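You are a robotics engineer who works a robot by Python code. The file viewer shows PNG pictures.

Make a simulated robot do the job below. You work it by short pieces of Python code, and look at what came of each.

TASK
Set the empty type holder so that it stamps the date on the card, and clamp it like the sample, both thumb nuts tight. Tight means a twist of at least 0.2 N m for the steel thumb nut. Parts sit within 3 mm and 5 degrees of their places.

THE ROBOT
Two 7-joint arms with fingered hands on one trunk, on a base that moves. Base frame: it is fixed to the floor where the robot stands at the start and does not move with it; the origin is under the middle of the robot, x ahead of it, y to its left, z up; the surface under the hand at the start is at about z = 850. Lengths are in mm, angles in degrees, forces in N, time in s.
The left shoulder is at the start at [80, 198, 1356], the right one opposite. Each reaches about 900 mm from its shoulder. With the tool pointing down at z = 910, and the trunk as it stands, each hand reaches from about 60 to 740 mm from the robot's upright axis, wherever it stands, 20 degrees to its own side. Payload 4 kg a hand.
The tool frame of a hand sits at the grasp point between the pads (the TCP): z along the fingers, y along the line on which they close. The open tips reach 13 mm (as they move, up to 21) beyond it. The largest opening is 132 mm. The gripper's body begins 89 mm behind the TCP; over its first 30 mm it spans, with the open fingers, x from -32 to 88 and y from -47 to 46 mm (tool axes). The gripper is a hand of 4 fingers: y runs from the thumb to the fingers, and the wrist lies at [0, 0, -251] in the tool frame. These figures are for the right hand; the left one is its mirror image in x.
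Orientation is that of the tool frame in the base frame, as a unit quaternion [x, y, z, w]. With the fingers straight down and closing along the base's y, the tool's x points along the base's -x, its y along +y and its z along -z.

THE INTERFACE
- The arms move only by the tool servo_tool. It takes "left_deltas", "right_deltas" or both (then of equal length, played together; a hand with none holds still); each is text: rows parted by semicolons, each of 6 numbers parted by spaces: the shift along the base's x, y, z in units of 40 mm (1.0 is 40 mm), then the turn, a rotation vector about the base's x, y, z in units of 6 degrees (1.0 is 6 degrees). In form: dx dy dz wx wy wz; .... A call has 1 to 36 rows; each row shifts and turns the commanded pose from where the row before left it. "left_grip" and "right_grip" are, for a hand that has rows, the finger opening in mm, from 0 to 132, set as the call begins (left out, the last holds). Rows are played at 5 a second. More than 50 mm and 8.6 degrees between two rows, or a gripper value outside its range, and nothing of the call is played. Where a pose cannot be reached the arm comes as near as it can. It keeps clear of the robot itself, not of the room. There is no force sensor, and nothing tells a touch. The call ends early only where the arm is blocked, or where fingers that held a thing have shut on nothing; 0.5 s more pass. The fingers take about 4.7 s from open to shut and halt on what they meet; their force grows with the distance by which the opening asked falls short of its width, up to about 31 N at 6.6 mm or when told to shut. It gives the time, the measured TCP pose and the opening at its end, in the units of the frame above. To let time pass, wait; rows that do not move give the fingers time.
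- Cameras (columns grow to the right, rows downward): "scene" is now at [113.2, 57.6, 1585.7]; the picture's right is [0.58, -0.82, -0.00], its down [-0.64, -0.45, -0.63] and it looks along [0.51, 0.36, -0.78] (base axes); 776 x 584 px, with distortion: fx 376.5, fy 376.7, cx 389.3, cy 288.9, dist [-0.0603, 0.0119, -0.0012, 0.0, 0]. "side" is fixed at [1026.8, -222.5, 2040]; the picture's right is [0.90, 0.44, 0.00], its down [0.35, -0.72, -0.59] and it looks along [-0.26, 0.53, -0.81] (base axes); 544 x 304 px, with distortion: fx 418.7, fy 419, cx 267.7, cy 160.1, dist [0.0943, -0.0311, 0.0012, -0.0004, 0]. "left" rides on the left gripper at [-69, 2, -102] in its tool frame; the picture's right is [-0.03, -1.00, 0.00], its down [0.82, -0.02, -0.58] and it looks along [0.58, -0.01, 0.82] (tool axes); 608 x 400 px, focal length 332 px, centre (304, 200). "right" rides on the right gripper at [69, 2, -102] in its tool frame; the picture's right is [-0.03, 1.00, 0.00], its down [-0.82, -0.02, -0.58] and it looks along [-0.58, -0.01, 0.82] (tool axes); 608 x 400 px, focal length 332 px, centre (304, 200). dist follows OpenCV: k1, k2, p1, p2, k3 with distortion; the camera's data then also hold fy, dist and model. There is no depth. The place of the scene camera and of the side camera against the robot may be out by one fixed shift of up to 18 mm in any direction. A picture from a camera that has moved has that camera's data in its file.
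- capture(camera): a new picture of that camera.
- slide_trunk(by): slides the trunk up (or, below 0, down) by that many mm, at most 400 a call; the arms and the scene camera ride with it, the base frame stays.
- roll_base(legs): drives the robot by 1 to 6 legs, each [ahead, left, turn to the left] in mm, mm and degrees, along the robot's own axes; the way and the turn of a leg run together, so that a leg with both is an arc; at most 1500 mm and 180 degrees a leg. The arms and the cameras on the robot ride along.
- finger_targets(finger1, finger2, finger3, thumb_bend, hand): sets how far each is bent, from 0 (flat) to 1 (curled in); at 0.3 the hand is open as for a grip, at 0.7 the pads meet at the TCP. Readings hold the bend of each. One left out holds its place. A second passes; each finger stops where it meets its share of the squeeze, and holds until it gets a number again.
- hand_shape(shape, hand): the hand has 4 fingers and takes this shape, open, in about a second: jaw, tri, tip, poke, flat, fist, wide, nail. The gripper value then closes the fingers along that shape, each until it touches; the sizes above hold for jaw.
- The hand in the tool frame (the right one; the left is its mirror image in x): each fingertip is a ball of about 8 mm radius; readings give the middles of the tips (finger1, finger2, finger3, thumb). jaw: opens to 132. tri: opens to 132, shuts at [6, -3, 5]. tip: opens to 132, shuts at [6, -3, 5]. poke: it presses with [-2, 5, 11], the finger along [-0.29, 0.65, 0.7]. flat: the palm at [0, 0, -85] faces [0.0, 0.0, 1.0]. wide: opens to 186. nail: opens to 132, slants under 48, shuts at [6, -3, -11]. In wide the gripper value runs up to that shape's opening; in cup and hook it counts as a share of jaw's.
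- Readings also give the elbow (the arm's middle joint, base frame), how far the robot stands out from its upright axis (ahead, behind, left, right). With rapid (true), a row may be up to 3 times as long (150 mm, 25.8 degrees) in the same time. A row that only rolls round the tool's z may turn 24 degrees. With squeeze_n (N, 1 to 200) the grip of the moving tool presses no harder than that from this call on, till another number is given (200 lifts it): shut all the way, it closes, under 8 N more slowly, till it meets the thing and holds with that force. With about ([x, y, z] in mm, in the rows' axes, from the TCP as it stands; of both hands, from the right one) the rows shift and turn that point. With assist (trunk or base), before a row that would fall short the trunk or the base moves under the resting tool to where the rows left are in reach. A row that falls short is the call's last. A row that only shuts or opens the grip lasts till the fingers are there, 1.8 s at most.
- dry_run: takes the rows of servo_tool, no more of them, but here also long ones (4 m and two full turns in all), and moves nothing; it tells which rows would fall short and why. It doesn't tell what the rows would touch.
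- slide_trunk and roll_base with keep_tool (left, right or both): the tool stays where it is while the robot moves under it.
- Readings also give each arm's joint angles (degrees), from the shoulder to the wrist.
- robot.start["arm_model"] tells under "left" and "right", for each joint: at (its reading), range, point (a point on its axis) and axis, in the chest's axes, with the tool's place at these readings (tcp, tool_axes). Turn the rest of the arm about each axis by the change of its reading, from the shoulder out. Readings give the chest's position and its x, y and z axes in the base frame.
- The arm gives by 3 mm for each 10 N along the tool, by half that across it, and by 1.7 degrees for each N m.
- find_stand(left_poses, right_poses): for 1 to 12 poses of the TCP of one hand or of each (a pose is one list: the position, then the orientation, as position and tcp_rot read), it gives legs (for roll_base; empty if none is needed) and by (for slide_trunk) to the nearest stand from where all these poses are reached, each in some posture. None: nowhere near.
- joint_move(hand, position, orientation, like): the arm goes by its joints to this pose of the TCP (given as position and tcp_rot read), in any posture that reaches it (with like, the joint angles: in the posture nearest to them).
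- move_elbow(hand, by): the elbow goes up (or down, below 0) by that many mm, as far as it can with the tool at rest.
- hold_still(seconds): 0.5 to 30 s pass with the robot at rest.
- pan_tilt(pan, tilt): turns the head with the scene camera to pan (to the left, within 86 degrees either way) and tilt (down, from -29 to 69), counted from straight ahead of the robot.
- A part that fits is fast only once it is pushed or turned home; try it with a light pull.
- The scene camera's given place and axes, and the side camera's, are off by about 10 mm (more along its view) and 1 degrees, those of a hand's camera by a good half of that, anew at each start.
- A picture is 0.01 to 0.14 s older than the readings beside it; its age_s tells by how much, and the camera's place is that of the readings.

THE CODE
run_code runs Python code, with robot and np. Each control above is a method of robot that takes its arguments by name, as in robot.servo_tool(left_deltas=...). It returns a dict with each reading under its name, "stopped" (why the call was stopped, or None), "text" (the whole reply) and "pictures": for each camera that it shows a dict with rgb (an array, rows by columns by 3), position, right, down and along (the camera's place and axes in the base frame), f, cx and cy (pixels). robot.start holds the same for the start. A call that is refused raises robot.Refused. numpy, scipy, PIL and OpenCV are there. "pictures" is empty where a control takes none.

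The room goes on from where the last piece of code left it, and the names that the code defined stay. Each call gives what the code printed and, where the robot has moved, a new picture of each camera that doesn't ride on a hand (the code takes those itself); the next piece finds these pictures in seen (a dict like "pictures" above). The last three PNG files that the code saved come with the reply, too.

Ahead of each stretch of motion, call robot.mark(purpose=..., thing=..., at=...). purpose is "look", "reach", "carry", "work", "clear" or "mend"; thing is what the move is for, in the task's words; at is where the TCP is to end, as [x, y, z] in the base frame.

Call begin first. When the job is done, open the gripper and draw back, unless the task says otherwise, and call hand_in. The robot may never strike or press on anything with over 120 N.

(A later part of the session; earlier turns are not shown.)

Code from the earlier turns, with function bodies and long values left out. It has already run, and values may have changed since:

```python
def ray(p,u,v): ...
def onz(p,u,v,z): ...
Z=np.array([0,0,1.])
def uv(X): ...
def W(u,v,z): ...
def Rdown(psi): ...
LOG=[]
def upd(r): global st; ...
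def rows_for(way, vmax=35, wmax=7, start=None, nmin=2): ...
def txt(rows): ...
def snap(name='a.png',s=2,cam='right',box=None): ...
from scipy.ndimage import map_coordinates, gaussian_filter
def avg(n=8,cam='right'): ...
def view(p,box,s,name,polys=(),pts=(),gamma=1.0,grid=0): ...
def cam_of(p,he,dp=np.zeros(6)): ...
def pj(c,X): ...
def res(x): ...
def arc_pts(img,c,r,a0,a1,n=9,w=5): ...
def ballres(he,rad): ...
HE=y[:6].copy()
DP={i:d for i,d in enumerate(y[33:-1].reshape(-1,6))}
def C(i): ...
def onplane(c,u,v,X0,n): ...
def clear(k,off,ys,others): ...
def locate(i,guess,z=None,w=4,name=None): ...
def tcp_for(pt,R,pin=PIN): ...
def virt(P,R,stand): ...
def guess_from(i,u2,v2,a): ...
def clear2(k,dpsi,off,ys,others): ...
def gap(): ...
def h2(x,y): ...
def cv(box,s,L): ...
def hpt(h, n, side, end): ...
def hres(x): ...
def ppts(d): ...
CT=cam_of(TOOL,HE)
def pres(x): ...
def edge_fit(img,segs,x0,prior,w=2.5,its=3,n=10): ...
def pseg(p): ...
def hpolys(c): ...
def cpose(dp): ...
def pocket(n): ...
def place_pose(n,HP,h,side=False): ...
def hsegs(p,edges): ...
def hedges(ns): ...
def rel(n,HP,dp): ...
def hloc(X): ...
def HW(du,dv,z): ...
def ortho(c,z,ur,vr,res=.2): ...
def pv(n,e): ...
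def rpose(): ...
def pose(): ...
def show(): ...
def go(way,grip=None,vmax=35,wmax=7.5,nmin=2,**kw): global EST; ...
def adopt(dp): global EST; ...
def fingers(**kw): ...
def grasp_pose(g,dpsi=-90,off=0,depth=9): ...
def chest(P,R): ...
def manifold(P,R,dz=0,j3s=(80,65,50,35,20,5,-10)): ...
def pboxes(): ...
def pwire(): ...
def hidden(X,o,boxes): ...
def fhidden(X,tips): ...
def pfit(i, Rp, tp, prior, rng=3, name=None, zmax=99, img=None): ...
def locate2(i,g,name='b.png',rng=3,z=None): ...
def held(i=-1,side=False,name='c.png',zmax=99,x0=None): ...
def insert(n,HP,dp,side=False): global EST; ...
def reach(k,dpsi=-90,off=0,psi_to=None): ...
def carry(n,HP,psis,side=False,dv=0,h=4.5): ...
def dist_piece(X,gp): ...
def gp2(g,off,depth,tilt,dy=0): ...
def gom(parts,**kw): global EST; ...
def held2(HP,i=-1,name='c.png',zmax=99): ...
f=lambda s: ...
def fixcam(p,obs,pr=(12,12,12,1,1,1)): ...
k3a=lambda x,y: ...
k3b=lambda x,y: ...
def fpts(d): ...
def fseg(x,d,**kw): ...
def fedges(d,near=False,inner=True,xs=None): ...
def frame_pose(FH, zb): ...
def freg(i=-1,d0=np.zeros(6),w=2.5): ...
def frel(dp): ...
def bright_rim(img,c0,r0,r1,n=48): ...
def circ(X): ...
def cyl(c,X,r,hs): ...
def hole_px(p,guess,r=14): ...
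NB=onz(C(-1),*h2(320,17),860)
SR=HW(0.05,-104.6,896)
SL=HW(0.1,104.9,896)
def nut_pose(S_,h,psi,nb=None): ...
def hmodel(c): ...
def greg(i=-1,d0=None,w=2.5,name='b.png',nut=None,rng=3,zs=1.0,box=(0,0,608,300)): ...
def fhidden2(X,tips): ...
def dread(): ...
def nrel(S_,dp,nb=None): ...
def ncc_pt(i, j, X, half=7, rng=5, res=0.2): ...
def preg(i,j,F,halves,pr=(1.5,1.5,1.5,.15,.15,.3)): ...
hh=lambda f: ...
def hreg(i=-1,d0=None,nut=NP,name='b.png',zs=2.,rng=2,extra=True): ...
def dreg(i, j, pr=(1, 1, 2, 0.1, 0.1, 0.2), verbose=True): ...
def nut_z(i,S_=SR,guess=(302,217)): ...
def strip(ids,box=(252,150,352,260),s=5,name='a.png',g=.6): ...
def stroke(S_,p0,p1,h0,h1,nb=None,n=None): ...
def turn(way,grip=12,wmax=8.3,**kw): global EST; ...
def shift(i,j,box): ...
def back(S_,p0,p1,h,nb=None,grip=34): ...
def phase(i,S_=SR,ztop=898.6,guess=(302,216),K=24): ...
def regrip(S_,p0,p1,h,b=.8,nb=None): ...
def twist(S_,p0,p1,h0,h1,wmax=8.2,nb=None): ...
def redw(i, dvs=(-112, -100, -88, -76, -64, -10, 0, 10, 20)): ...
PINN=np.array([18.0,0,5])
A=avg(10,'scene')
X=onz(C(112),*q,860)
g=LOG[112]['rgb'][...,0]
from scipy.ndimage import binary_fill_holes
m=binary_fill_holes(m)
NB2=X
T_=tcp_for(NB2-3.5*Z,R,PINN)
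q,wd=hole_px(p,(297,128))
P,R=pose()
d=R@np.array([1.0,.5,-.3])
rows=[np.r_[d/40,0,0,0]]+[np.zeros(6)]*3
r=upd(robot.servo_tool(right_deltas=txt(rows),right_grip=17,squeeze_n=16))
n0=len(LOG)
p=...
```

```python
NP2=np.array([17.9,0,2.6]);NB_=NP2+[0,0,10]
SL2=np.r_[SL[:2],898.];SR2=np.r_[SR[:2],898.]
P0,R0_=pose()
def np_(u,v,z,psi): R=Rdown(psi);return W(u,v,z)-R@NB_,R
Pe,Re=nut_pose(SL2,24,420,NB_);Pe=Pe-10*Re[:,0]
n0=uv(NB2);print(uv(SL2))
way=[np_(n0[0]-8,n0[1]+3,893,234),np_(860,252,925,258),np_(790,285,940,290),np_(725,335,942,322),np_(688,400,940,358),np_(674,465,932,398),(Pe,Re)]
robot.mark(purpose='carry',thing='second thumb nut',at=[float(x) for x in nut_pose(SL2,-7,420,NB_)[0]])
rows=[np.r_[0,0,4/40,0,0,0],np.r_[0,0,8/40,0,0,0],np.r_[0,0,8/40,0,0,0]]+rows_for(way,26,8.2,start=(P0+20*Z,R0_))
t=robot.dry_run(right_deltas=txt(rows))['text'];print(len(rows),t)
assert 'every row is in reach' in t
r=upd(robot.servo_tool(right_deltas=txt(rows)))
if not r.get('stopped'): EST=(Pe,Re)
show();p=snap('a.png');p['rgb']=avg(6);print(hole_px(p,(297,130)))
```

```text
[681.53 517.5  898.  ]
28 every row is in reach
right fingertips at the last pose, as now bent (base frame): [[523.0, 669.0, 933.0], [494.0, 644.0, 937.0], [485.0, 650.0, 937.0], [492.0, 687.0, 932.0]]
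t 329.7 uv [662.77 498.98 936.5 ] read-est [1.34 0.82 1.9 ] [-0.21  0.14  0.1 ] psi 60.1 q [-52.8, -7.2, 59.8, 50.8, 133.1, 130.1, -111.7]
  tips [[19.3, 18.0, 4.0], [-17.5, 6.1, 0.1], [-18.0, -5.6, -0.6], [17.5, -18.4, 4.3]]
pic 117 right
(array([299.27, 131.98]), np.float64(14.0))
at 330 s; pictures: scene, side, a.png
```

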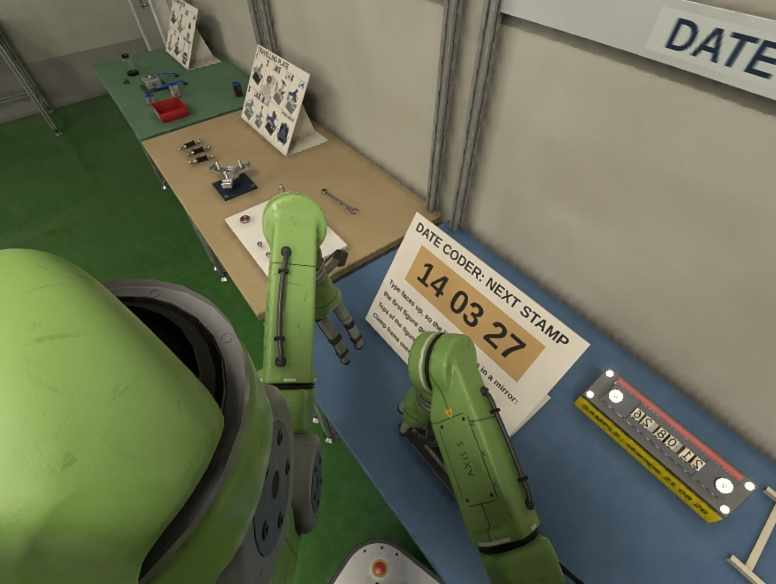

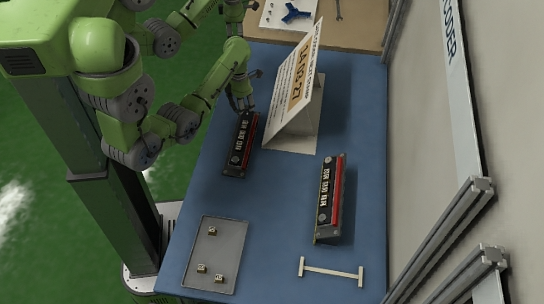

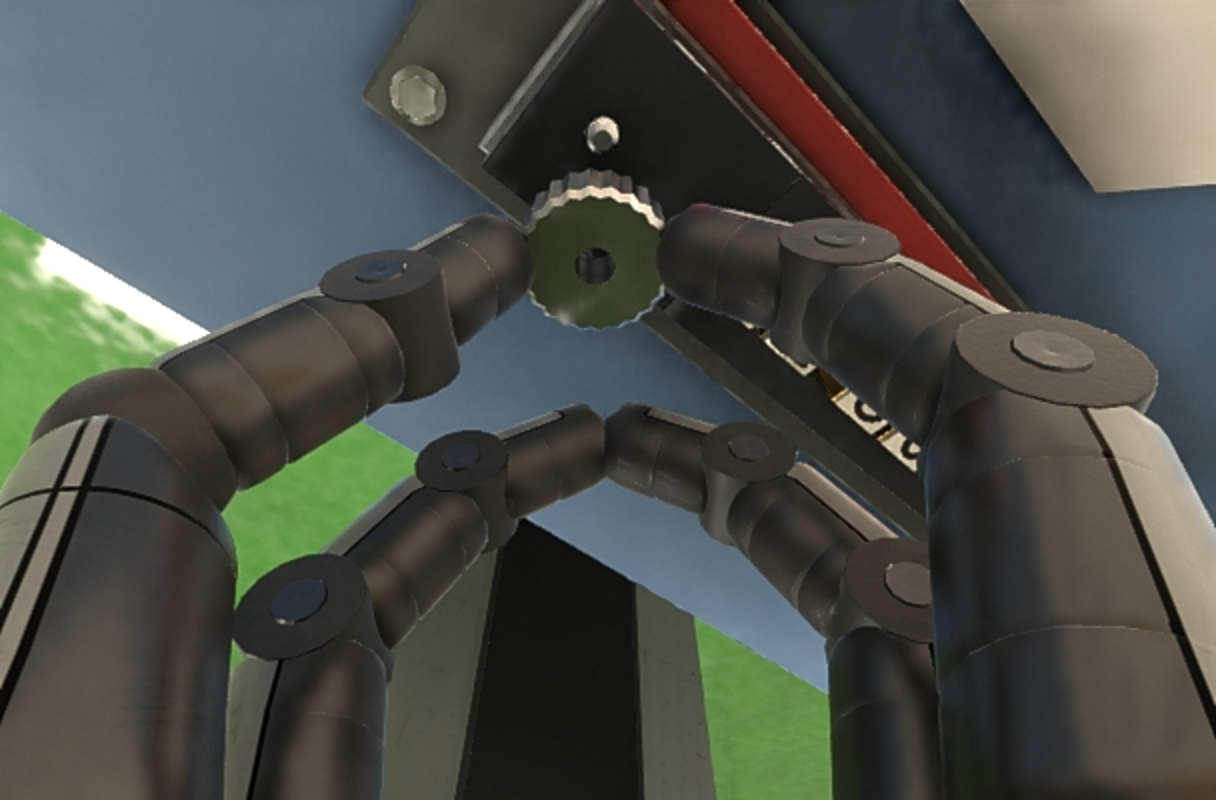

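```python
p=LOG[117]
t=np.linspace(0,6.283,60)
circ=lambda c,r:pj(CT,np.c_[c[0]+r*np.cos(t),c[1]+r*np.sin(t),c[2]+0*t])
print(pj(CT,NP2))
view(p,(255,45,345,175),9,'a.png',gamma=.55,polys=[circ(NP2+[0,0,1.3],12.5),circ(NP2+[0,0,8.7],12.5),circ(NP2,3.2)]+cyl(C(117),SL2,2.2,[0]),pts=pj(C(117),SL2))
```

```text
[[296.8 132.5]]
at 330 s; pictures: a.png
```

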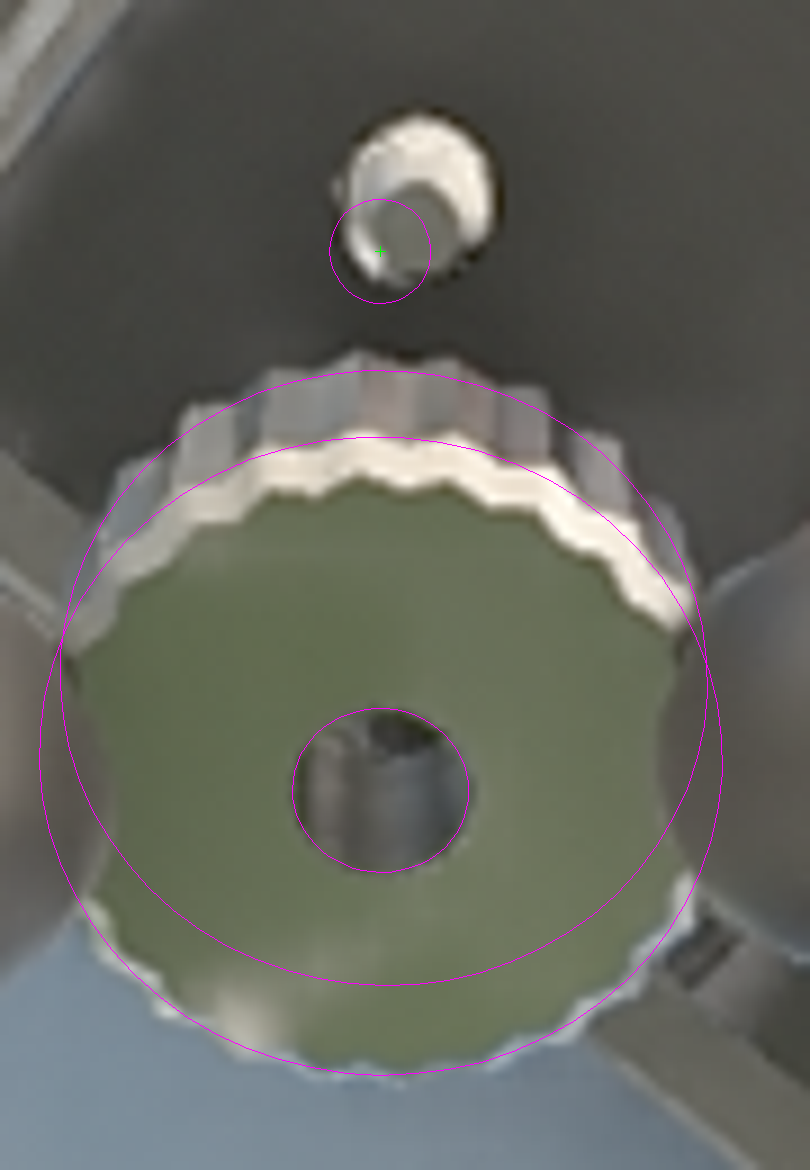

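```python
q=cv((255,45),9,[(413,228)])[0]
dp=np.r_[0,0,1.3,0,0,0];X=onz(cam_of(LOG[117],HE,dp),*q,898);dp[:3]+=SL2-X;print(uv(dp[:3]));DP[117]=dp;adopt(dp)
a=nut_pose(SL2,9,420,NB_);b=nut_pose(SL2,3,420,NB_);c=nut_pose(SL2,-8.7,420,NB_)
robot.mark(purpose='carry',thing='second thumb nut',at=[float(x) for x in c[0]])
gom([([a,b],7,8),([c],2.6,8)])
p=snap('b.png');p['rgb']=avg(6)
view(p,(255,45,345,175),9,'a.png',gamma=.55,polys=[circ(NP2+[0,0,1.3],12.5),circ(NP2+[0,0,8.7],12.5)])
```

```text
[-1.43  0.62  1.3 ]
t 332.0 uv [670.26 504.72 903.8 ] read-est [ 1.63 -0.37  1.9 ] [-0.11  0.2   0.  ] psi 60.0 q [-51.9, -3.6, 52.9, 49.8, 137.8, 122.8, -108.0]
  tips [[19.3, 18.0, 4.0], [-18.4, 5.6, 1.1], [-18.2, -6.8, 1.1], [18.3, -17.7, 4.8]]
pic 118 right
at 332 s; pictures: scene, side, b.png, a.png
```

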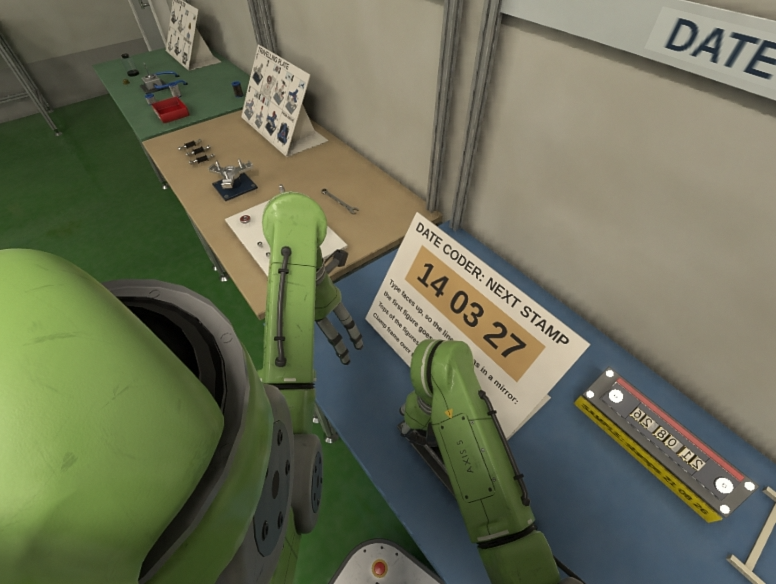

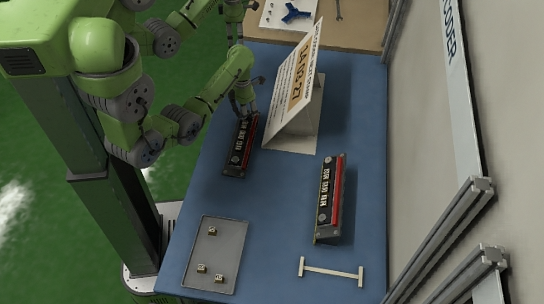

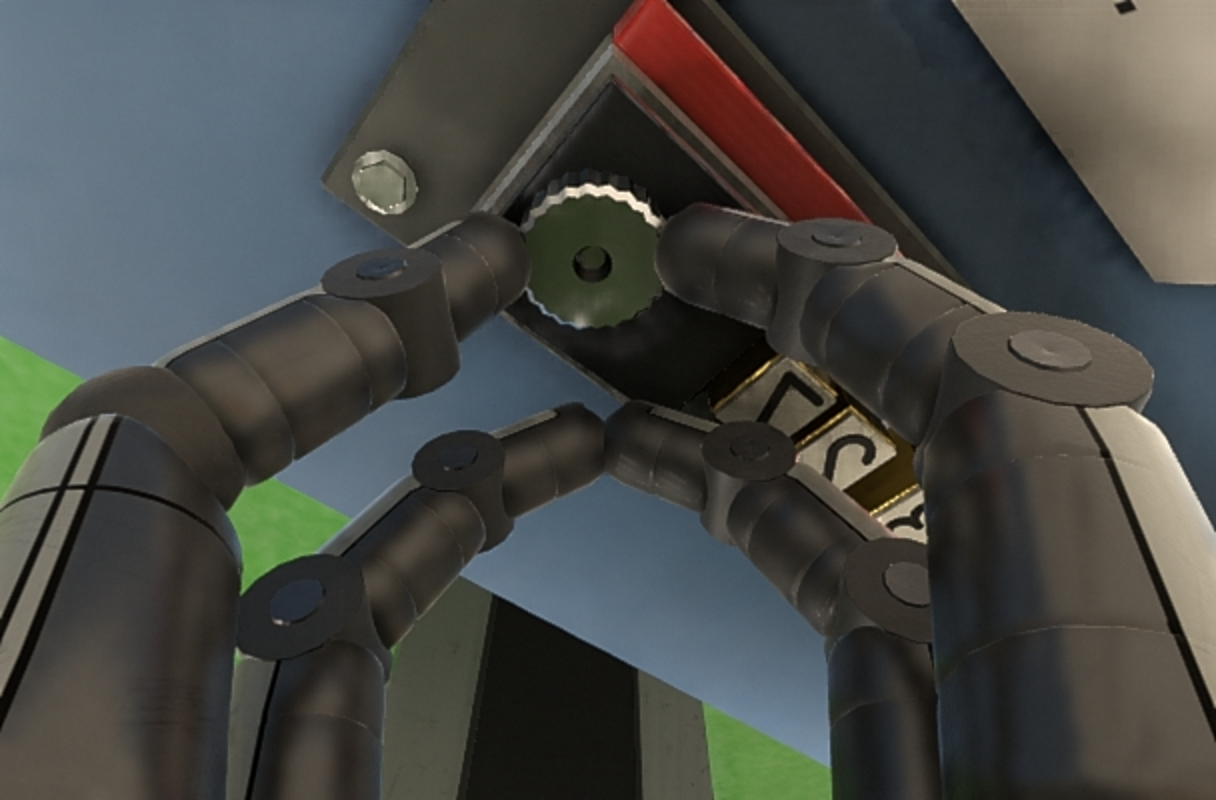

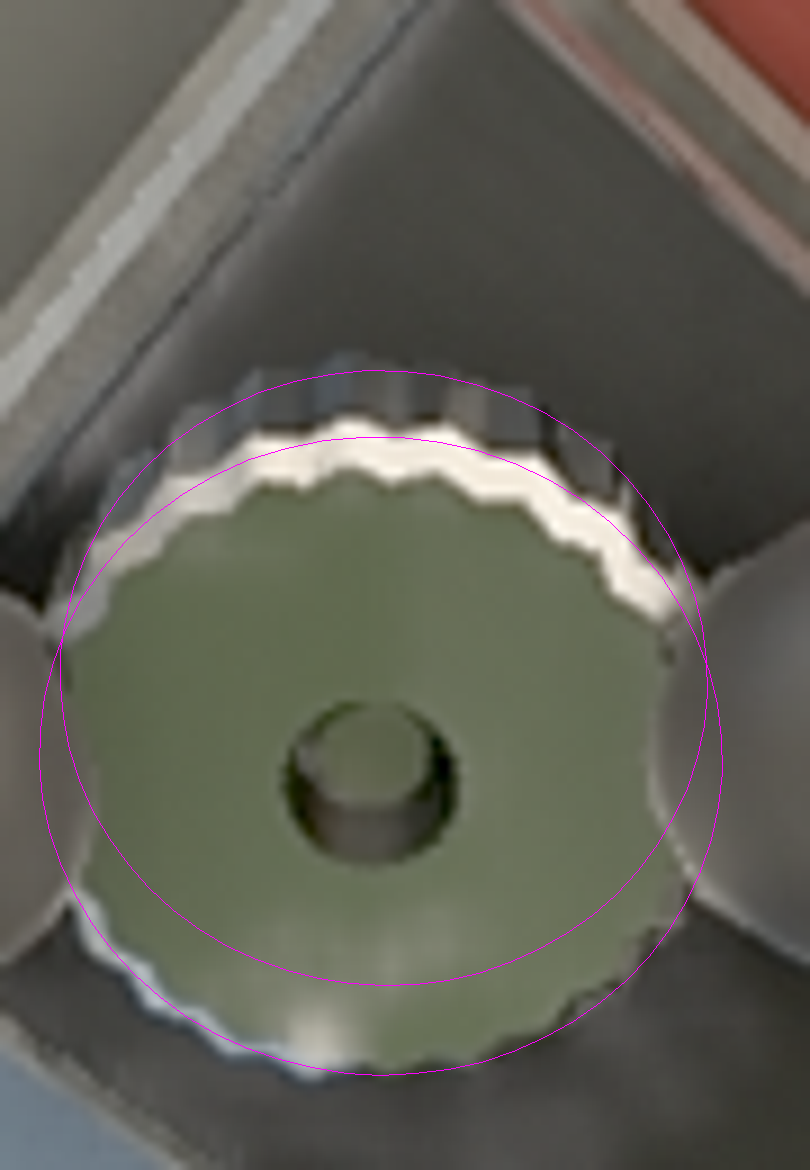

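```python
ib=twist(SL2,420,168,-8.7,-9.0,wmax=8.3,nb=NB_)
strip((118,ib),box=(250,65,345,180),s=8,g=.55)
```

```text
t 338.9 uv [699.1  509.82 904.4 ] read-est [1.78 0.75 2.8 ] [0.   0.   0.07] psi 168.1 q [-49.2, 12.6, 20.4, 72.5, 130.7, 133.4, 134.3]
  tips [[17.5, 18.9, 5.9], [-18.2, 15.7, 4.9], [-17.8, -15.8, 5.2], [19.4, -17.6, 5.0]]
pic 119 right
at 339 s; pictures: scene, side, b.png, a.png
```

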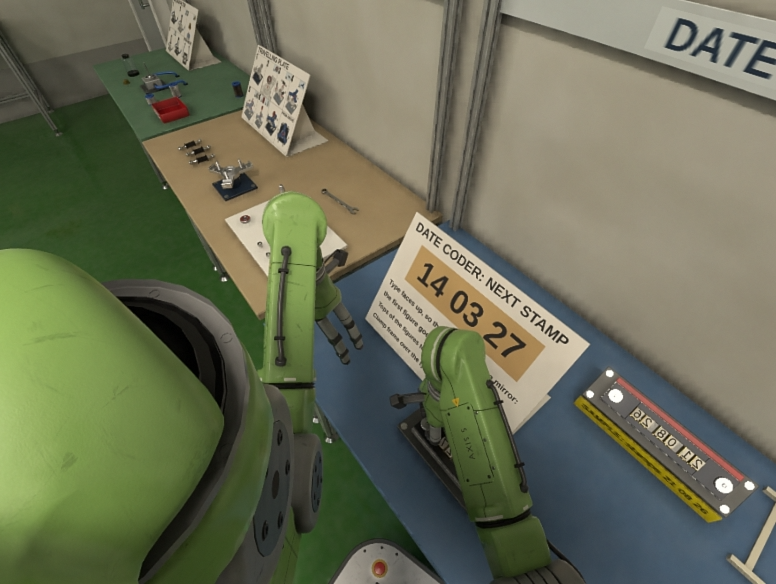

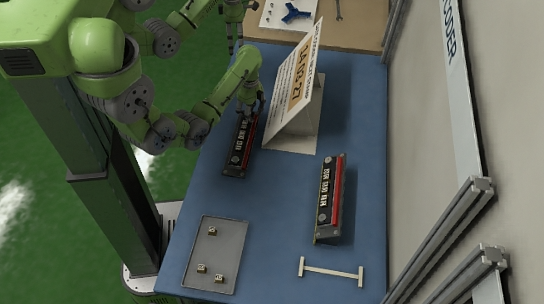

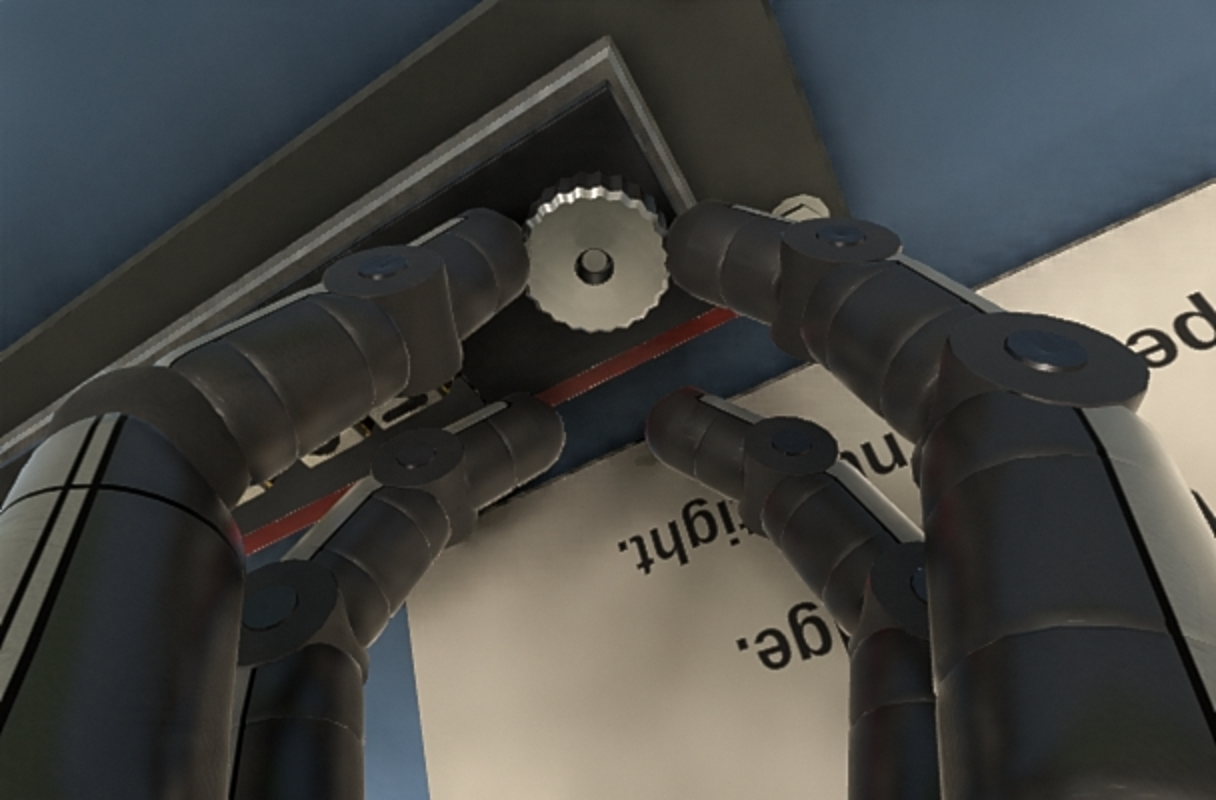

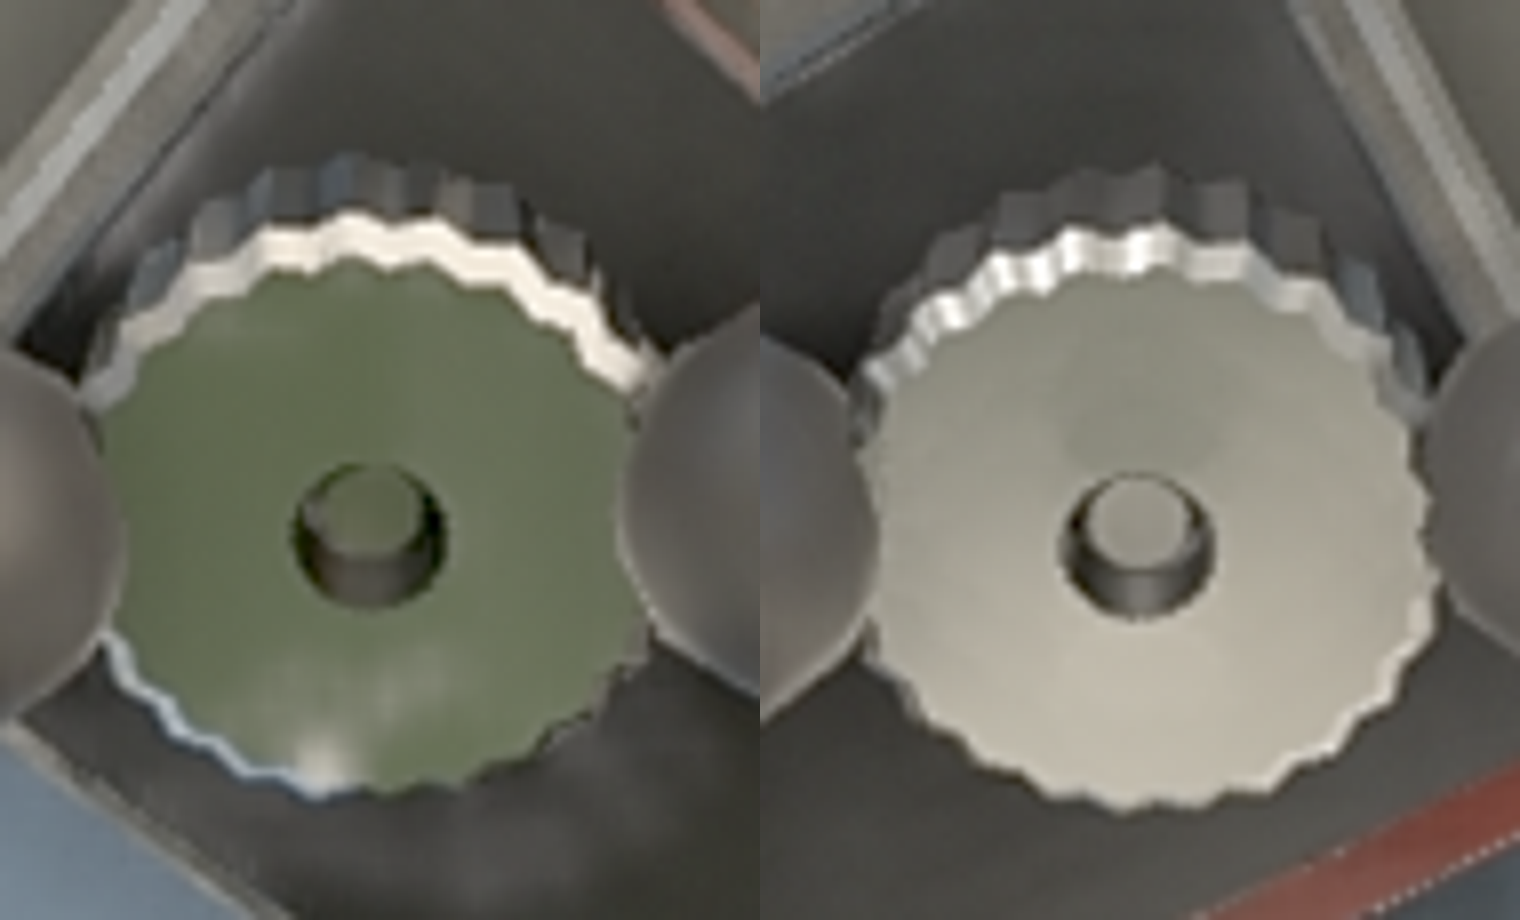

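```python
n0=len(LOG)
for k in range(3): snap(None)
print([float(np.abs(LOG[i]['rgb'].astype(float)-LOG[119]['rgb']).mean()) for i in range(n0,n0+3)])
def bore(i,guess,ztool=2.6):
    # centres of the bore's rim and of the stud's flat tip, by radial gradient; gives the stud's height over the nut
    p=LOG[i];g=gaussian_filter(np.sqrt(p['rgb'].astype(float).clip(0).mean(2)),.5);th=np.radians(np.arange(0,360,6));E_=np.c_[np.cos(th),np.sin(th),0*th]
    r_=ray(CT,*guess);X0=CT['position']+r_*(ztool-CT['position'][2])/r_[2]
    f=lambda X,r:map_coordinates(g,pj(CT,X+r*E_)[:,::-1].T,order=1)
    from scipy.optimize import minimize
    s=minimize(lambda d:-(f(X0+[d[0],d[1],0],3.5)-f(X0+[d[0],d[1],0],2.95)).mean(),[0.05,0.05],method='Nelder-Mead',options=dict(initial_simplex=[[0,0],[.3,0],[0,.3]]));X=X0+[s.x[0],s.x[1],0]
    hs=np.arange(-4,2.6,.02);m=np.cos(th)<.3;sc=[(f(X-[0,0,h],1.85)-f(X-[0,0,h],2.4))[m].mean() for h in hs]
    h=hs[np.argmax(sc)];print(i,'bore px',pj(CT,X)[0],'stud over nut %.2f'%h);return h
for i,g_ in((68,(302.4,217)),(69,(302.6,217.4)),(70,(303,217.9)),(71,(302.7,217.1)),(72,(302.3,219.1)),(74,(302.5,218.8)),(75,(303,216.2)),(76,(302.5,217.2)),(79,(302.2,215.8)),(93,(301,211.7)),(96,(301.7,212.6)),(100,(301.6,208.2)),(118,(295.7,131.5)),(119,(296.7,132.9))): bore(i,g_)
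phase(118,ztop=899.3,guess=(295.7,131.5));phase(119,ztop=899,guess=(296.7,132.9))
```

```text
pic 120 right
pic 121 right
pic 122 right
[0.9435546875, 0.7333586896929825, 1.5395113760964911]
68 bore px [302.42 216.97] stud over nut -2.94
69 bore px [302.73 217.52] stud over nut -2.86
70 bore px [302.9 217.9] stud over nut -1.76
71 bore px [302.68 217.27] stud over nut -2.40
72 bore px [302.37 219.16] stud over nut -1.46
74 bore px [302.52 218.69] stud over nut -1.44
75 bore px [302.91 216.31] stud over nut -1.80
76 bore px [302.43 217.3 ] stud over nut -0.88
79 bore px [302.13 215.97] stud over nut -0.38
93 bore px [301.09 211.58] stud over nut -0.10
96 bore px [301.65 212.45] stud over nut 0.00
100 bore px [301.6  207.94] stud over nut 0.24
118 bore px [295.7  131.65] stud over nut -2.38
119 bore px [296.89 132.92] stud over nut -2.54
118 psi 60.0 centre px [295.62 131.38] ['amp 10.1 phase 8.1', 'amp 2.2 phase 0.5']
119 psi 168.0 centre px [296.92 132.55] ['amp 6.0 phase 3.3', 'amp 4.7 phase 11.5']
at 339 s; pictures: none, as the robot has not moved
```

```python
w=nut_pose(SL2,-5.0,168,NB_)
robot.mark(purpose='work',thing='second thumb nut',at=[float(x) for x in w[0]])
go([w],vmax=2);p=snap(None);p['rgb']=avg(6);ib=len(LOG)-1
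print('corner',shift(119,ib,(280,10,330,35)),'frame corner',shift(119,ib,(290,36,320,60)),'nut',shift(119,ib,(270,145,325,170)),'stud',shift(119,ib,(291,130,303,139)),'text',shift(119,ib,(305,245,370,290)))
strip((119,ib),box=(230,5,375,185),s=6,g=.55)
```

```text
t 340.0 uv [697.73 509.39 905.9 ] read-est [0.41 0.32 0.3 ] [-0.13 -0.1   0.18] psi 168.2 q [-49.1, 12.2, 20.9, 72.7, 130.2, 134.0, 133.8]
  tips [[17.7, 19.0, 6.0], [-18.2, 15.7, 4.9], [-17.8, -15.8, 5.2], [17.8, -17.4, 5.9]]
pic 123 right
Traceback (most recent call last):
  File "code125", line 4, in <module>
    print('corner',shift(119,ib,(280,10,330,35)),'frame corner',shift(119,ib,(290,36,320,60)),'nut',shift(119,ib,(270,145,325,170)),'stud',shift(119,ib,(291,130,303,139)),'text',shift(119,ib,(305,245,370,290)))
                                                                                                                                           ~~~~~^^^^^^^^^^^^^^^^^^^^^^^^^^
  File "code95", line 10, in shift
    cc,M=cv2.findTransformECC(A[y0:y1,x0:x1].copy(),B,M,cv2.MOTION_TRANSLATION,(3,100,1e-5),None,3);return np.round([M[0,2]-x0,M[1,2]-y0,cc],2)
         ~~~~~~~~~~~~~~~~~~~~^^^^^^^^^^^^^^^^^^^^^^^^^^^^^^^^^^^^^^^^^^^^^^^^^^^^^^^^^^^^^^^^^^^^^^
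cv2.error: OpenCV(4.12.0) /io/opencv/modules/video/src/ecc.cpp:589: error: (-7:Iterations do not converge) The algorithm stopped before its convergence. The correlation is going to be minimized. Images may be uncorrelated or non-overlapped in function 'findTransformECC'
at 340 s; pictures: scene, side
```

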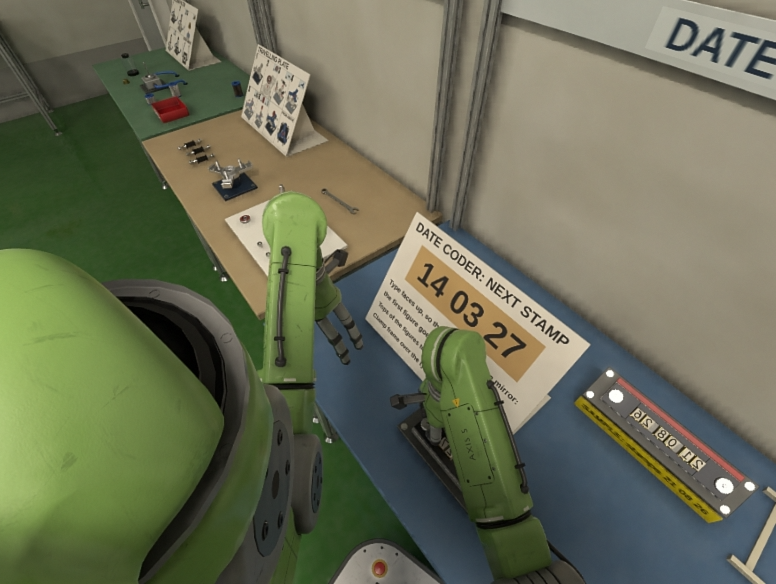

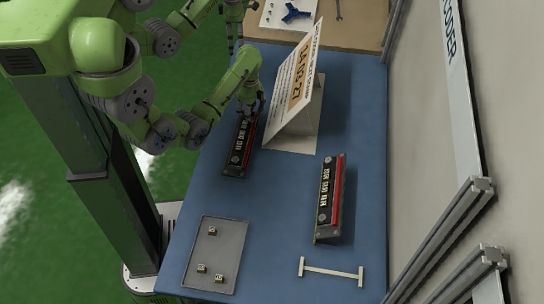

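```python
def sh(i,j,box):
    try: return shift(i,j,box)
    except Exception: return None
ib=123
print('corner',sh(119,ib,(280,10,330,35)),'frame corner',sh(119,ib,(290,36,320,60)),'nut',sh(119,ib,(270,145,325,170)),'text',sh(119,ib,(305,245,370,290)))
strip((119,ib),box=(230,5,375,185),s=6,g=.55)
```

```text
corner [ 1.79 -1.91  1.  ] frame corner [ 2.08 -1.75  0.98] nut [ 1.82 -2.67  1.  ] text [ 0.63 -2.04  0.99]
at 340 s; pictures: a.png
```

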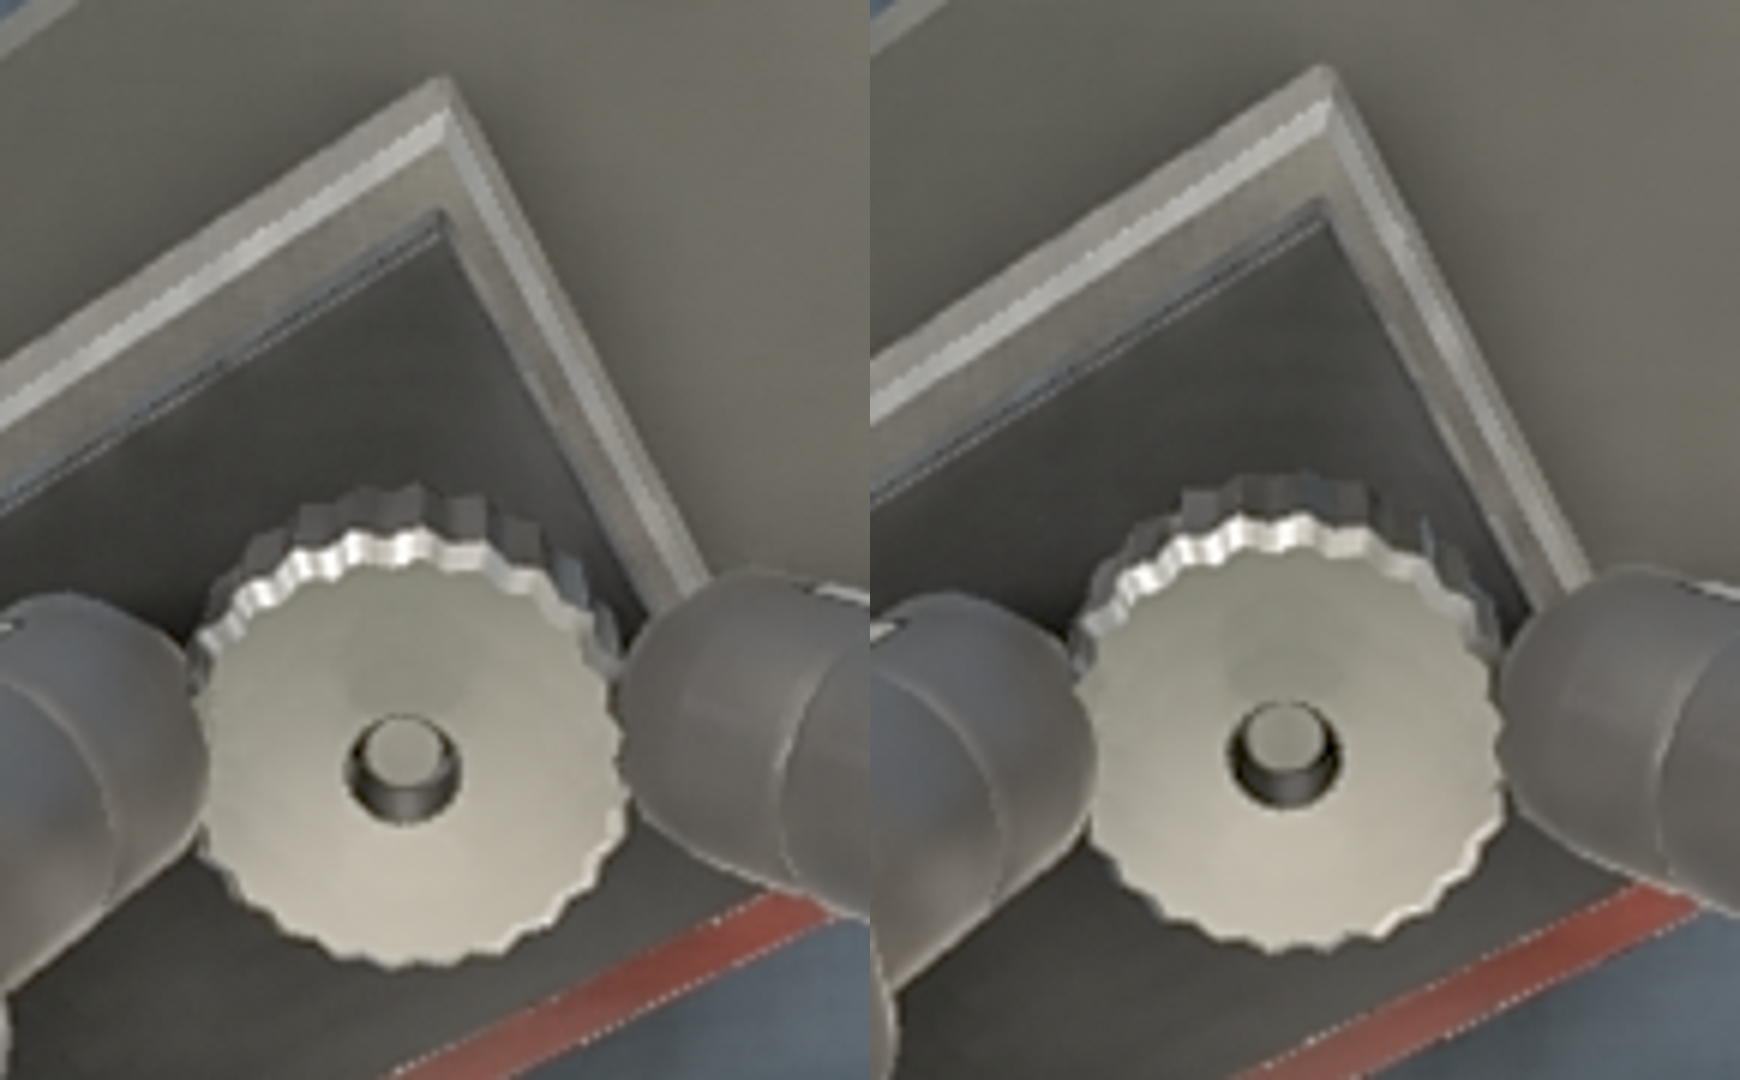

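```python
way=stroke(SL2,168,235,-6.0,-6.0,NB_)
robot.mark(purpose='mend',thing='second thumb nut',at=[float(x) for x in way[-1][0]])
go(way,wmax=7);p=snap('b.png');p['rgb']=avg(6);ib=len(LOG)-1
phase(123,ztop=899,guess=(298.7,130.3));phase(ib,ztop=899,guess=(297.7,131));bore(ib,(297.7,131))
strip((123,ib),box=(250,65,345,180),s=8,g=.55)
```

```text
t 342.5 uv [697.42 529.25 906.2 ] read-est [1.97 0.51 1.6 ] [-0.05 -0.15 -0.38] psi 234.6 q [-50.4, 13.6, 25.4, 64.2, 133.2, 129.4, 71.7]
  tips [[18.0, 18.4, 5.2], [-18.2, 15.7, 4.9], [-17.8, -15.8, 5.2], [18.1, -18.2, 5.1]]
pic 124 right
123 psi 168.0 centre px [298.74 130.43] ['amp 1.3 phase 3.5', 'amp 3.4 phase 11.5']
124 psi 235.0 centre px [296.78 129.89] ['amp 1.9 phase 1.8', 'amp 2.5 phase 7.1']
124 bore px [296.6  129.98] stud over nut -2.74
at 343 s; pictures: scene, side, b.png, a.png
```

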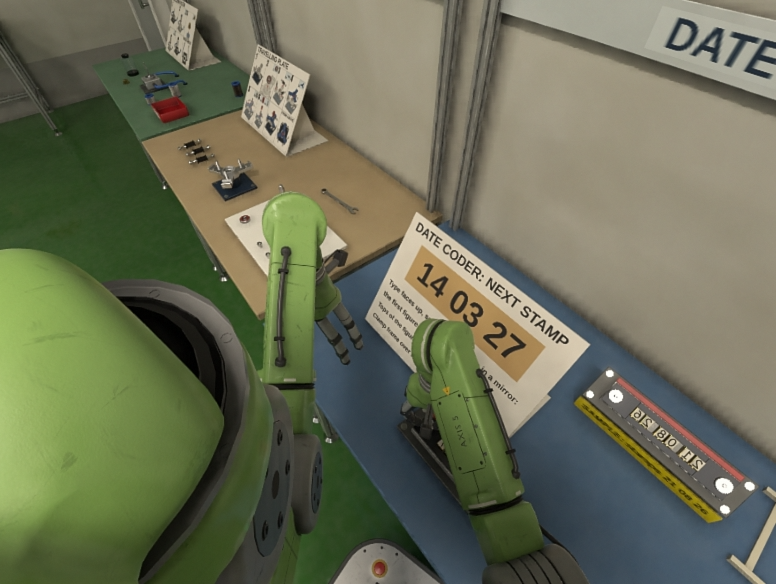

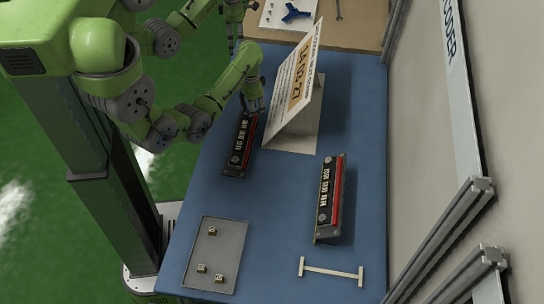

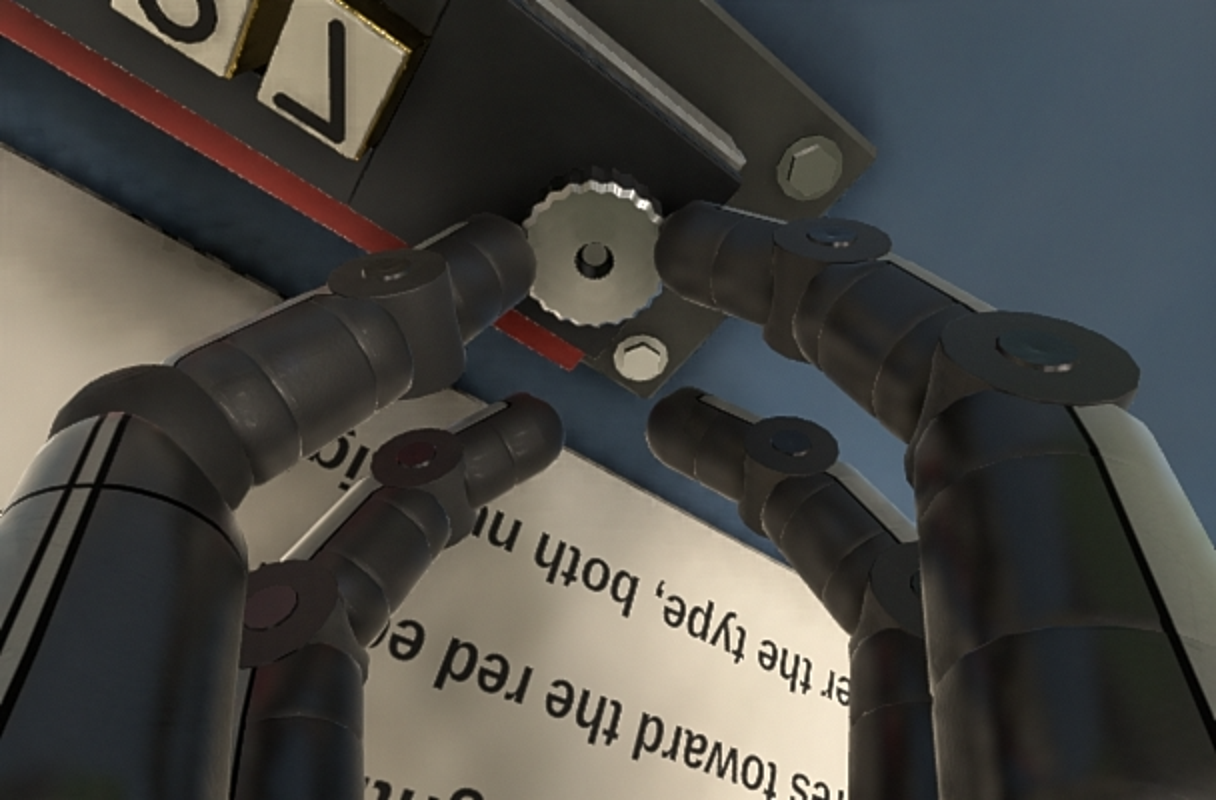

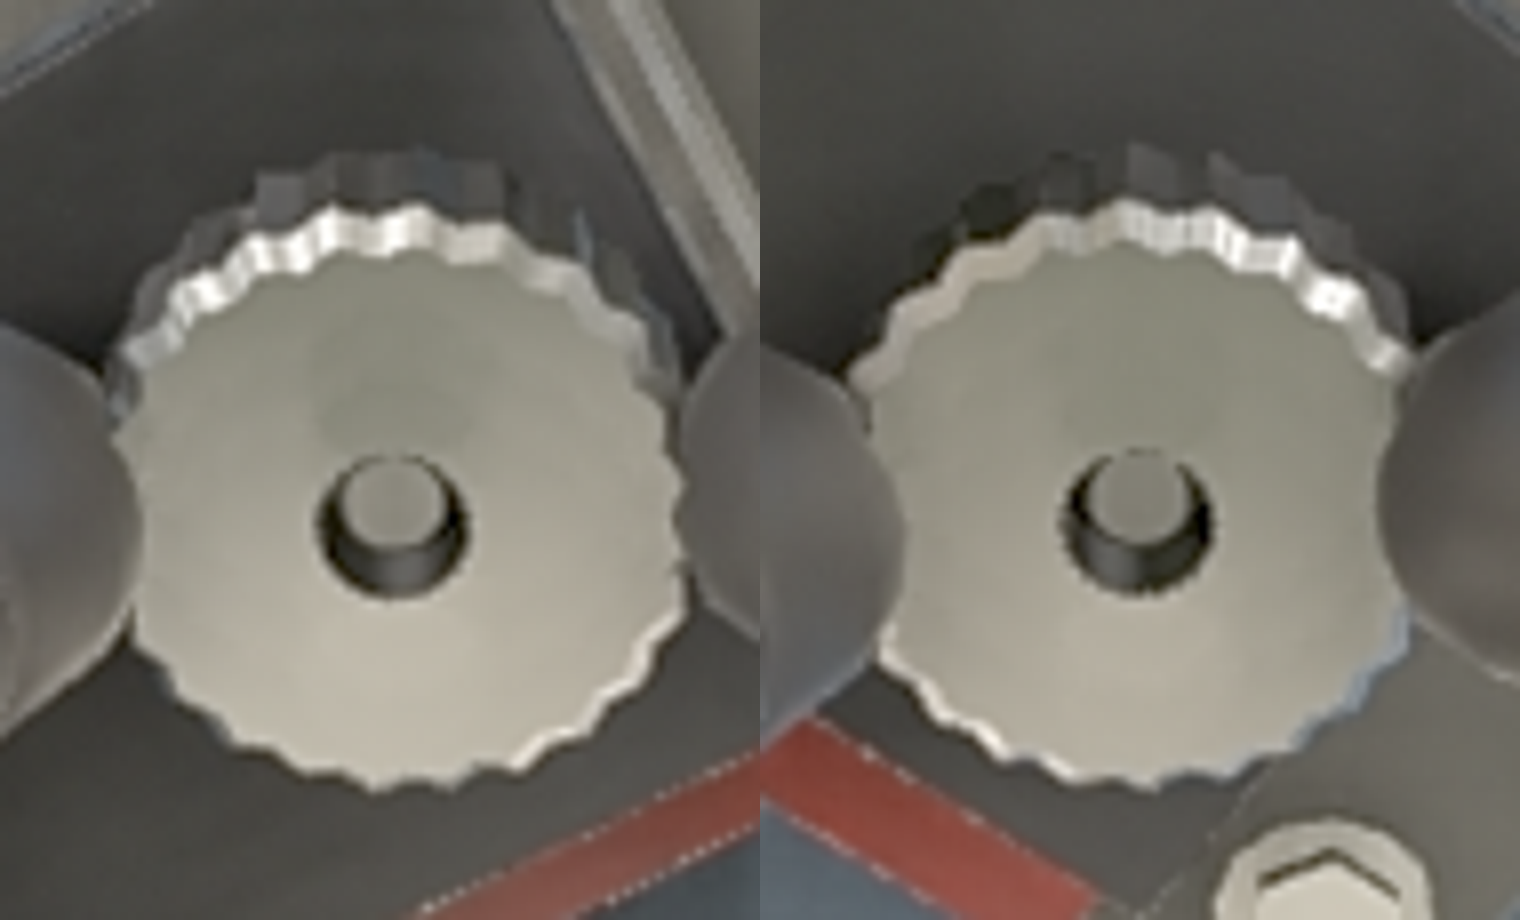

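```python
def gpose(S_,zc,psi,px): R=Rdown(psi);return np.r_[S_[:2],zc]-R@np.array([px,0,5.]),R
P0,R0_=pose();e=gpose(SR2,908,176,-17.8)
robot.mark(purpose='mend',thing='first thumb nut',at=[float(x) for x in gpose(SR2,894.5,176,-17.8)[0]])
way=[(P0+7*Z,R0_),(P0+17*Z+W(-2,-10,0),Rdown(232)),(P0*.75+e[0]*.25+18*Z,Rdown(220)),(P0*.15+e[0]*.85+10*Z,Rdown(184)),e]
rows=[np.zeros(6)]+rows_for(way[:1],7,7,nmin=1)[:]
rows=[np.zeros(6),np.r_[0,0,3/40,0,0,0]]+rows_for(way,24,7,start=(P0+3*Z,R0_))
t=robot.dry_run(right_deltas=txt(rows))['text'];assert 'every row is in reach' in t,t
r=upd(robot.servo_tool(right_deltas=txt(rows),right_grip=34,squeeze_n=200))
if not r.get('stopped'): EST=e
show();p=snap('b.png');p['rgb']=avg(6);ib=len(LOG)-1
view(p,(252,140,352,240),9,'a.png',gamma=.55,polys=cyl(C(ib),SR2,12.5,[3.4])+cyl(C(ib),SR2,2.1,[0]))
```

```text
t 346.0 uv [667.02 313.21 915.4 ] read-est [ 0.99 -0.91  2.4 ] [-0.11  0.23 -0.36] psi 175.6 q [-37.8, -27.9, 36.0, 104.2, 120.7, 147.2, 105.2]
  tips [[17.7, 23.5, 5.0], [-18.6, 24.7, 4.9], [-17.6, -24.3, 3.8], [18.3, -25.0, 6.4]]
pic 125 right
at 346 s; pictures: scene, side, b.png, a.png
```

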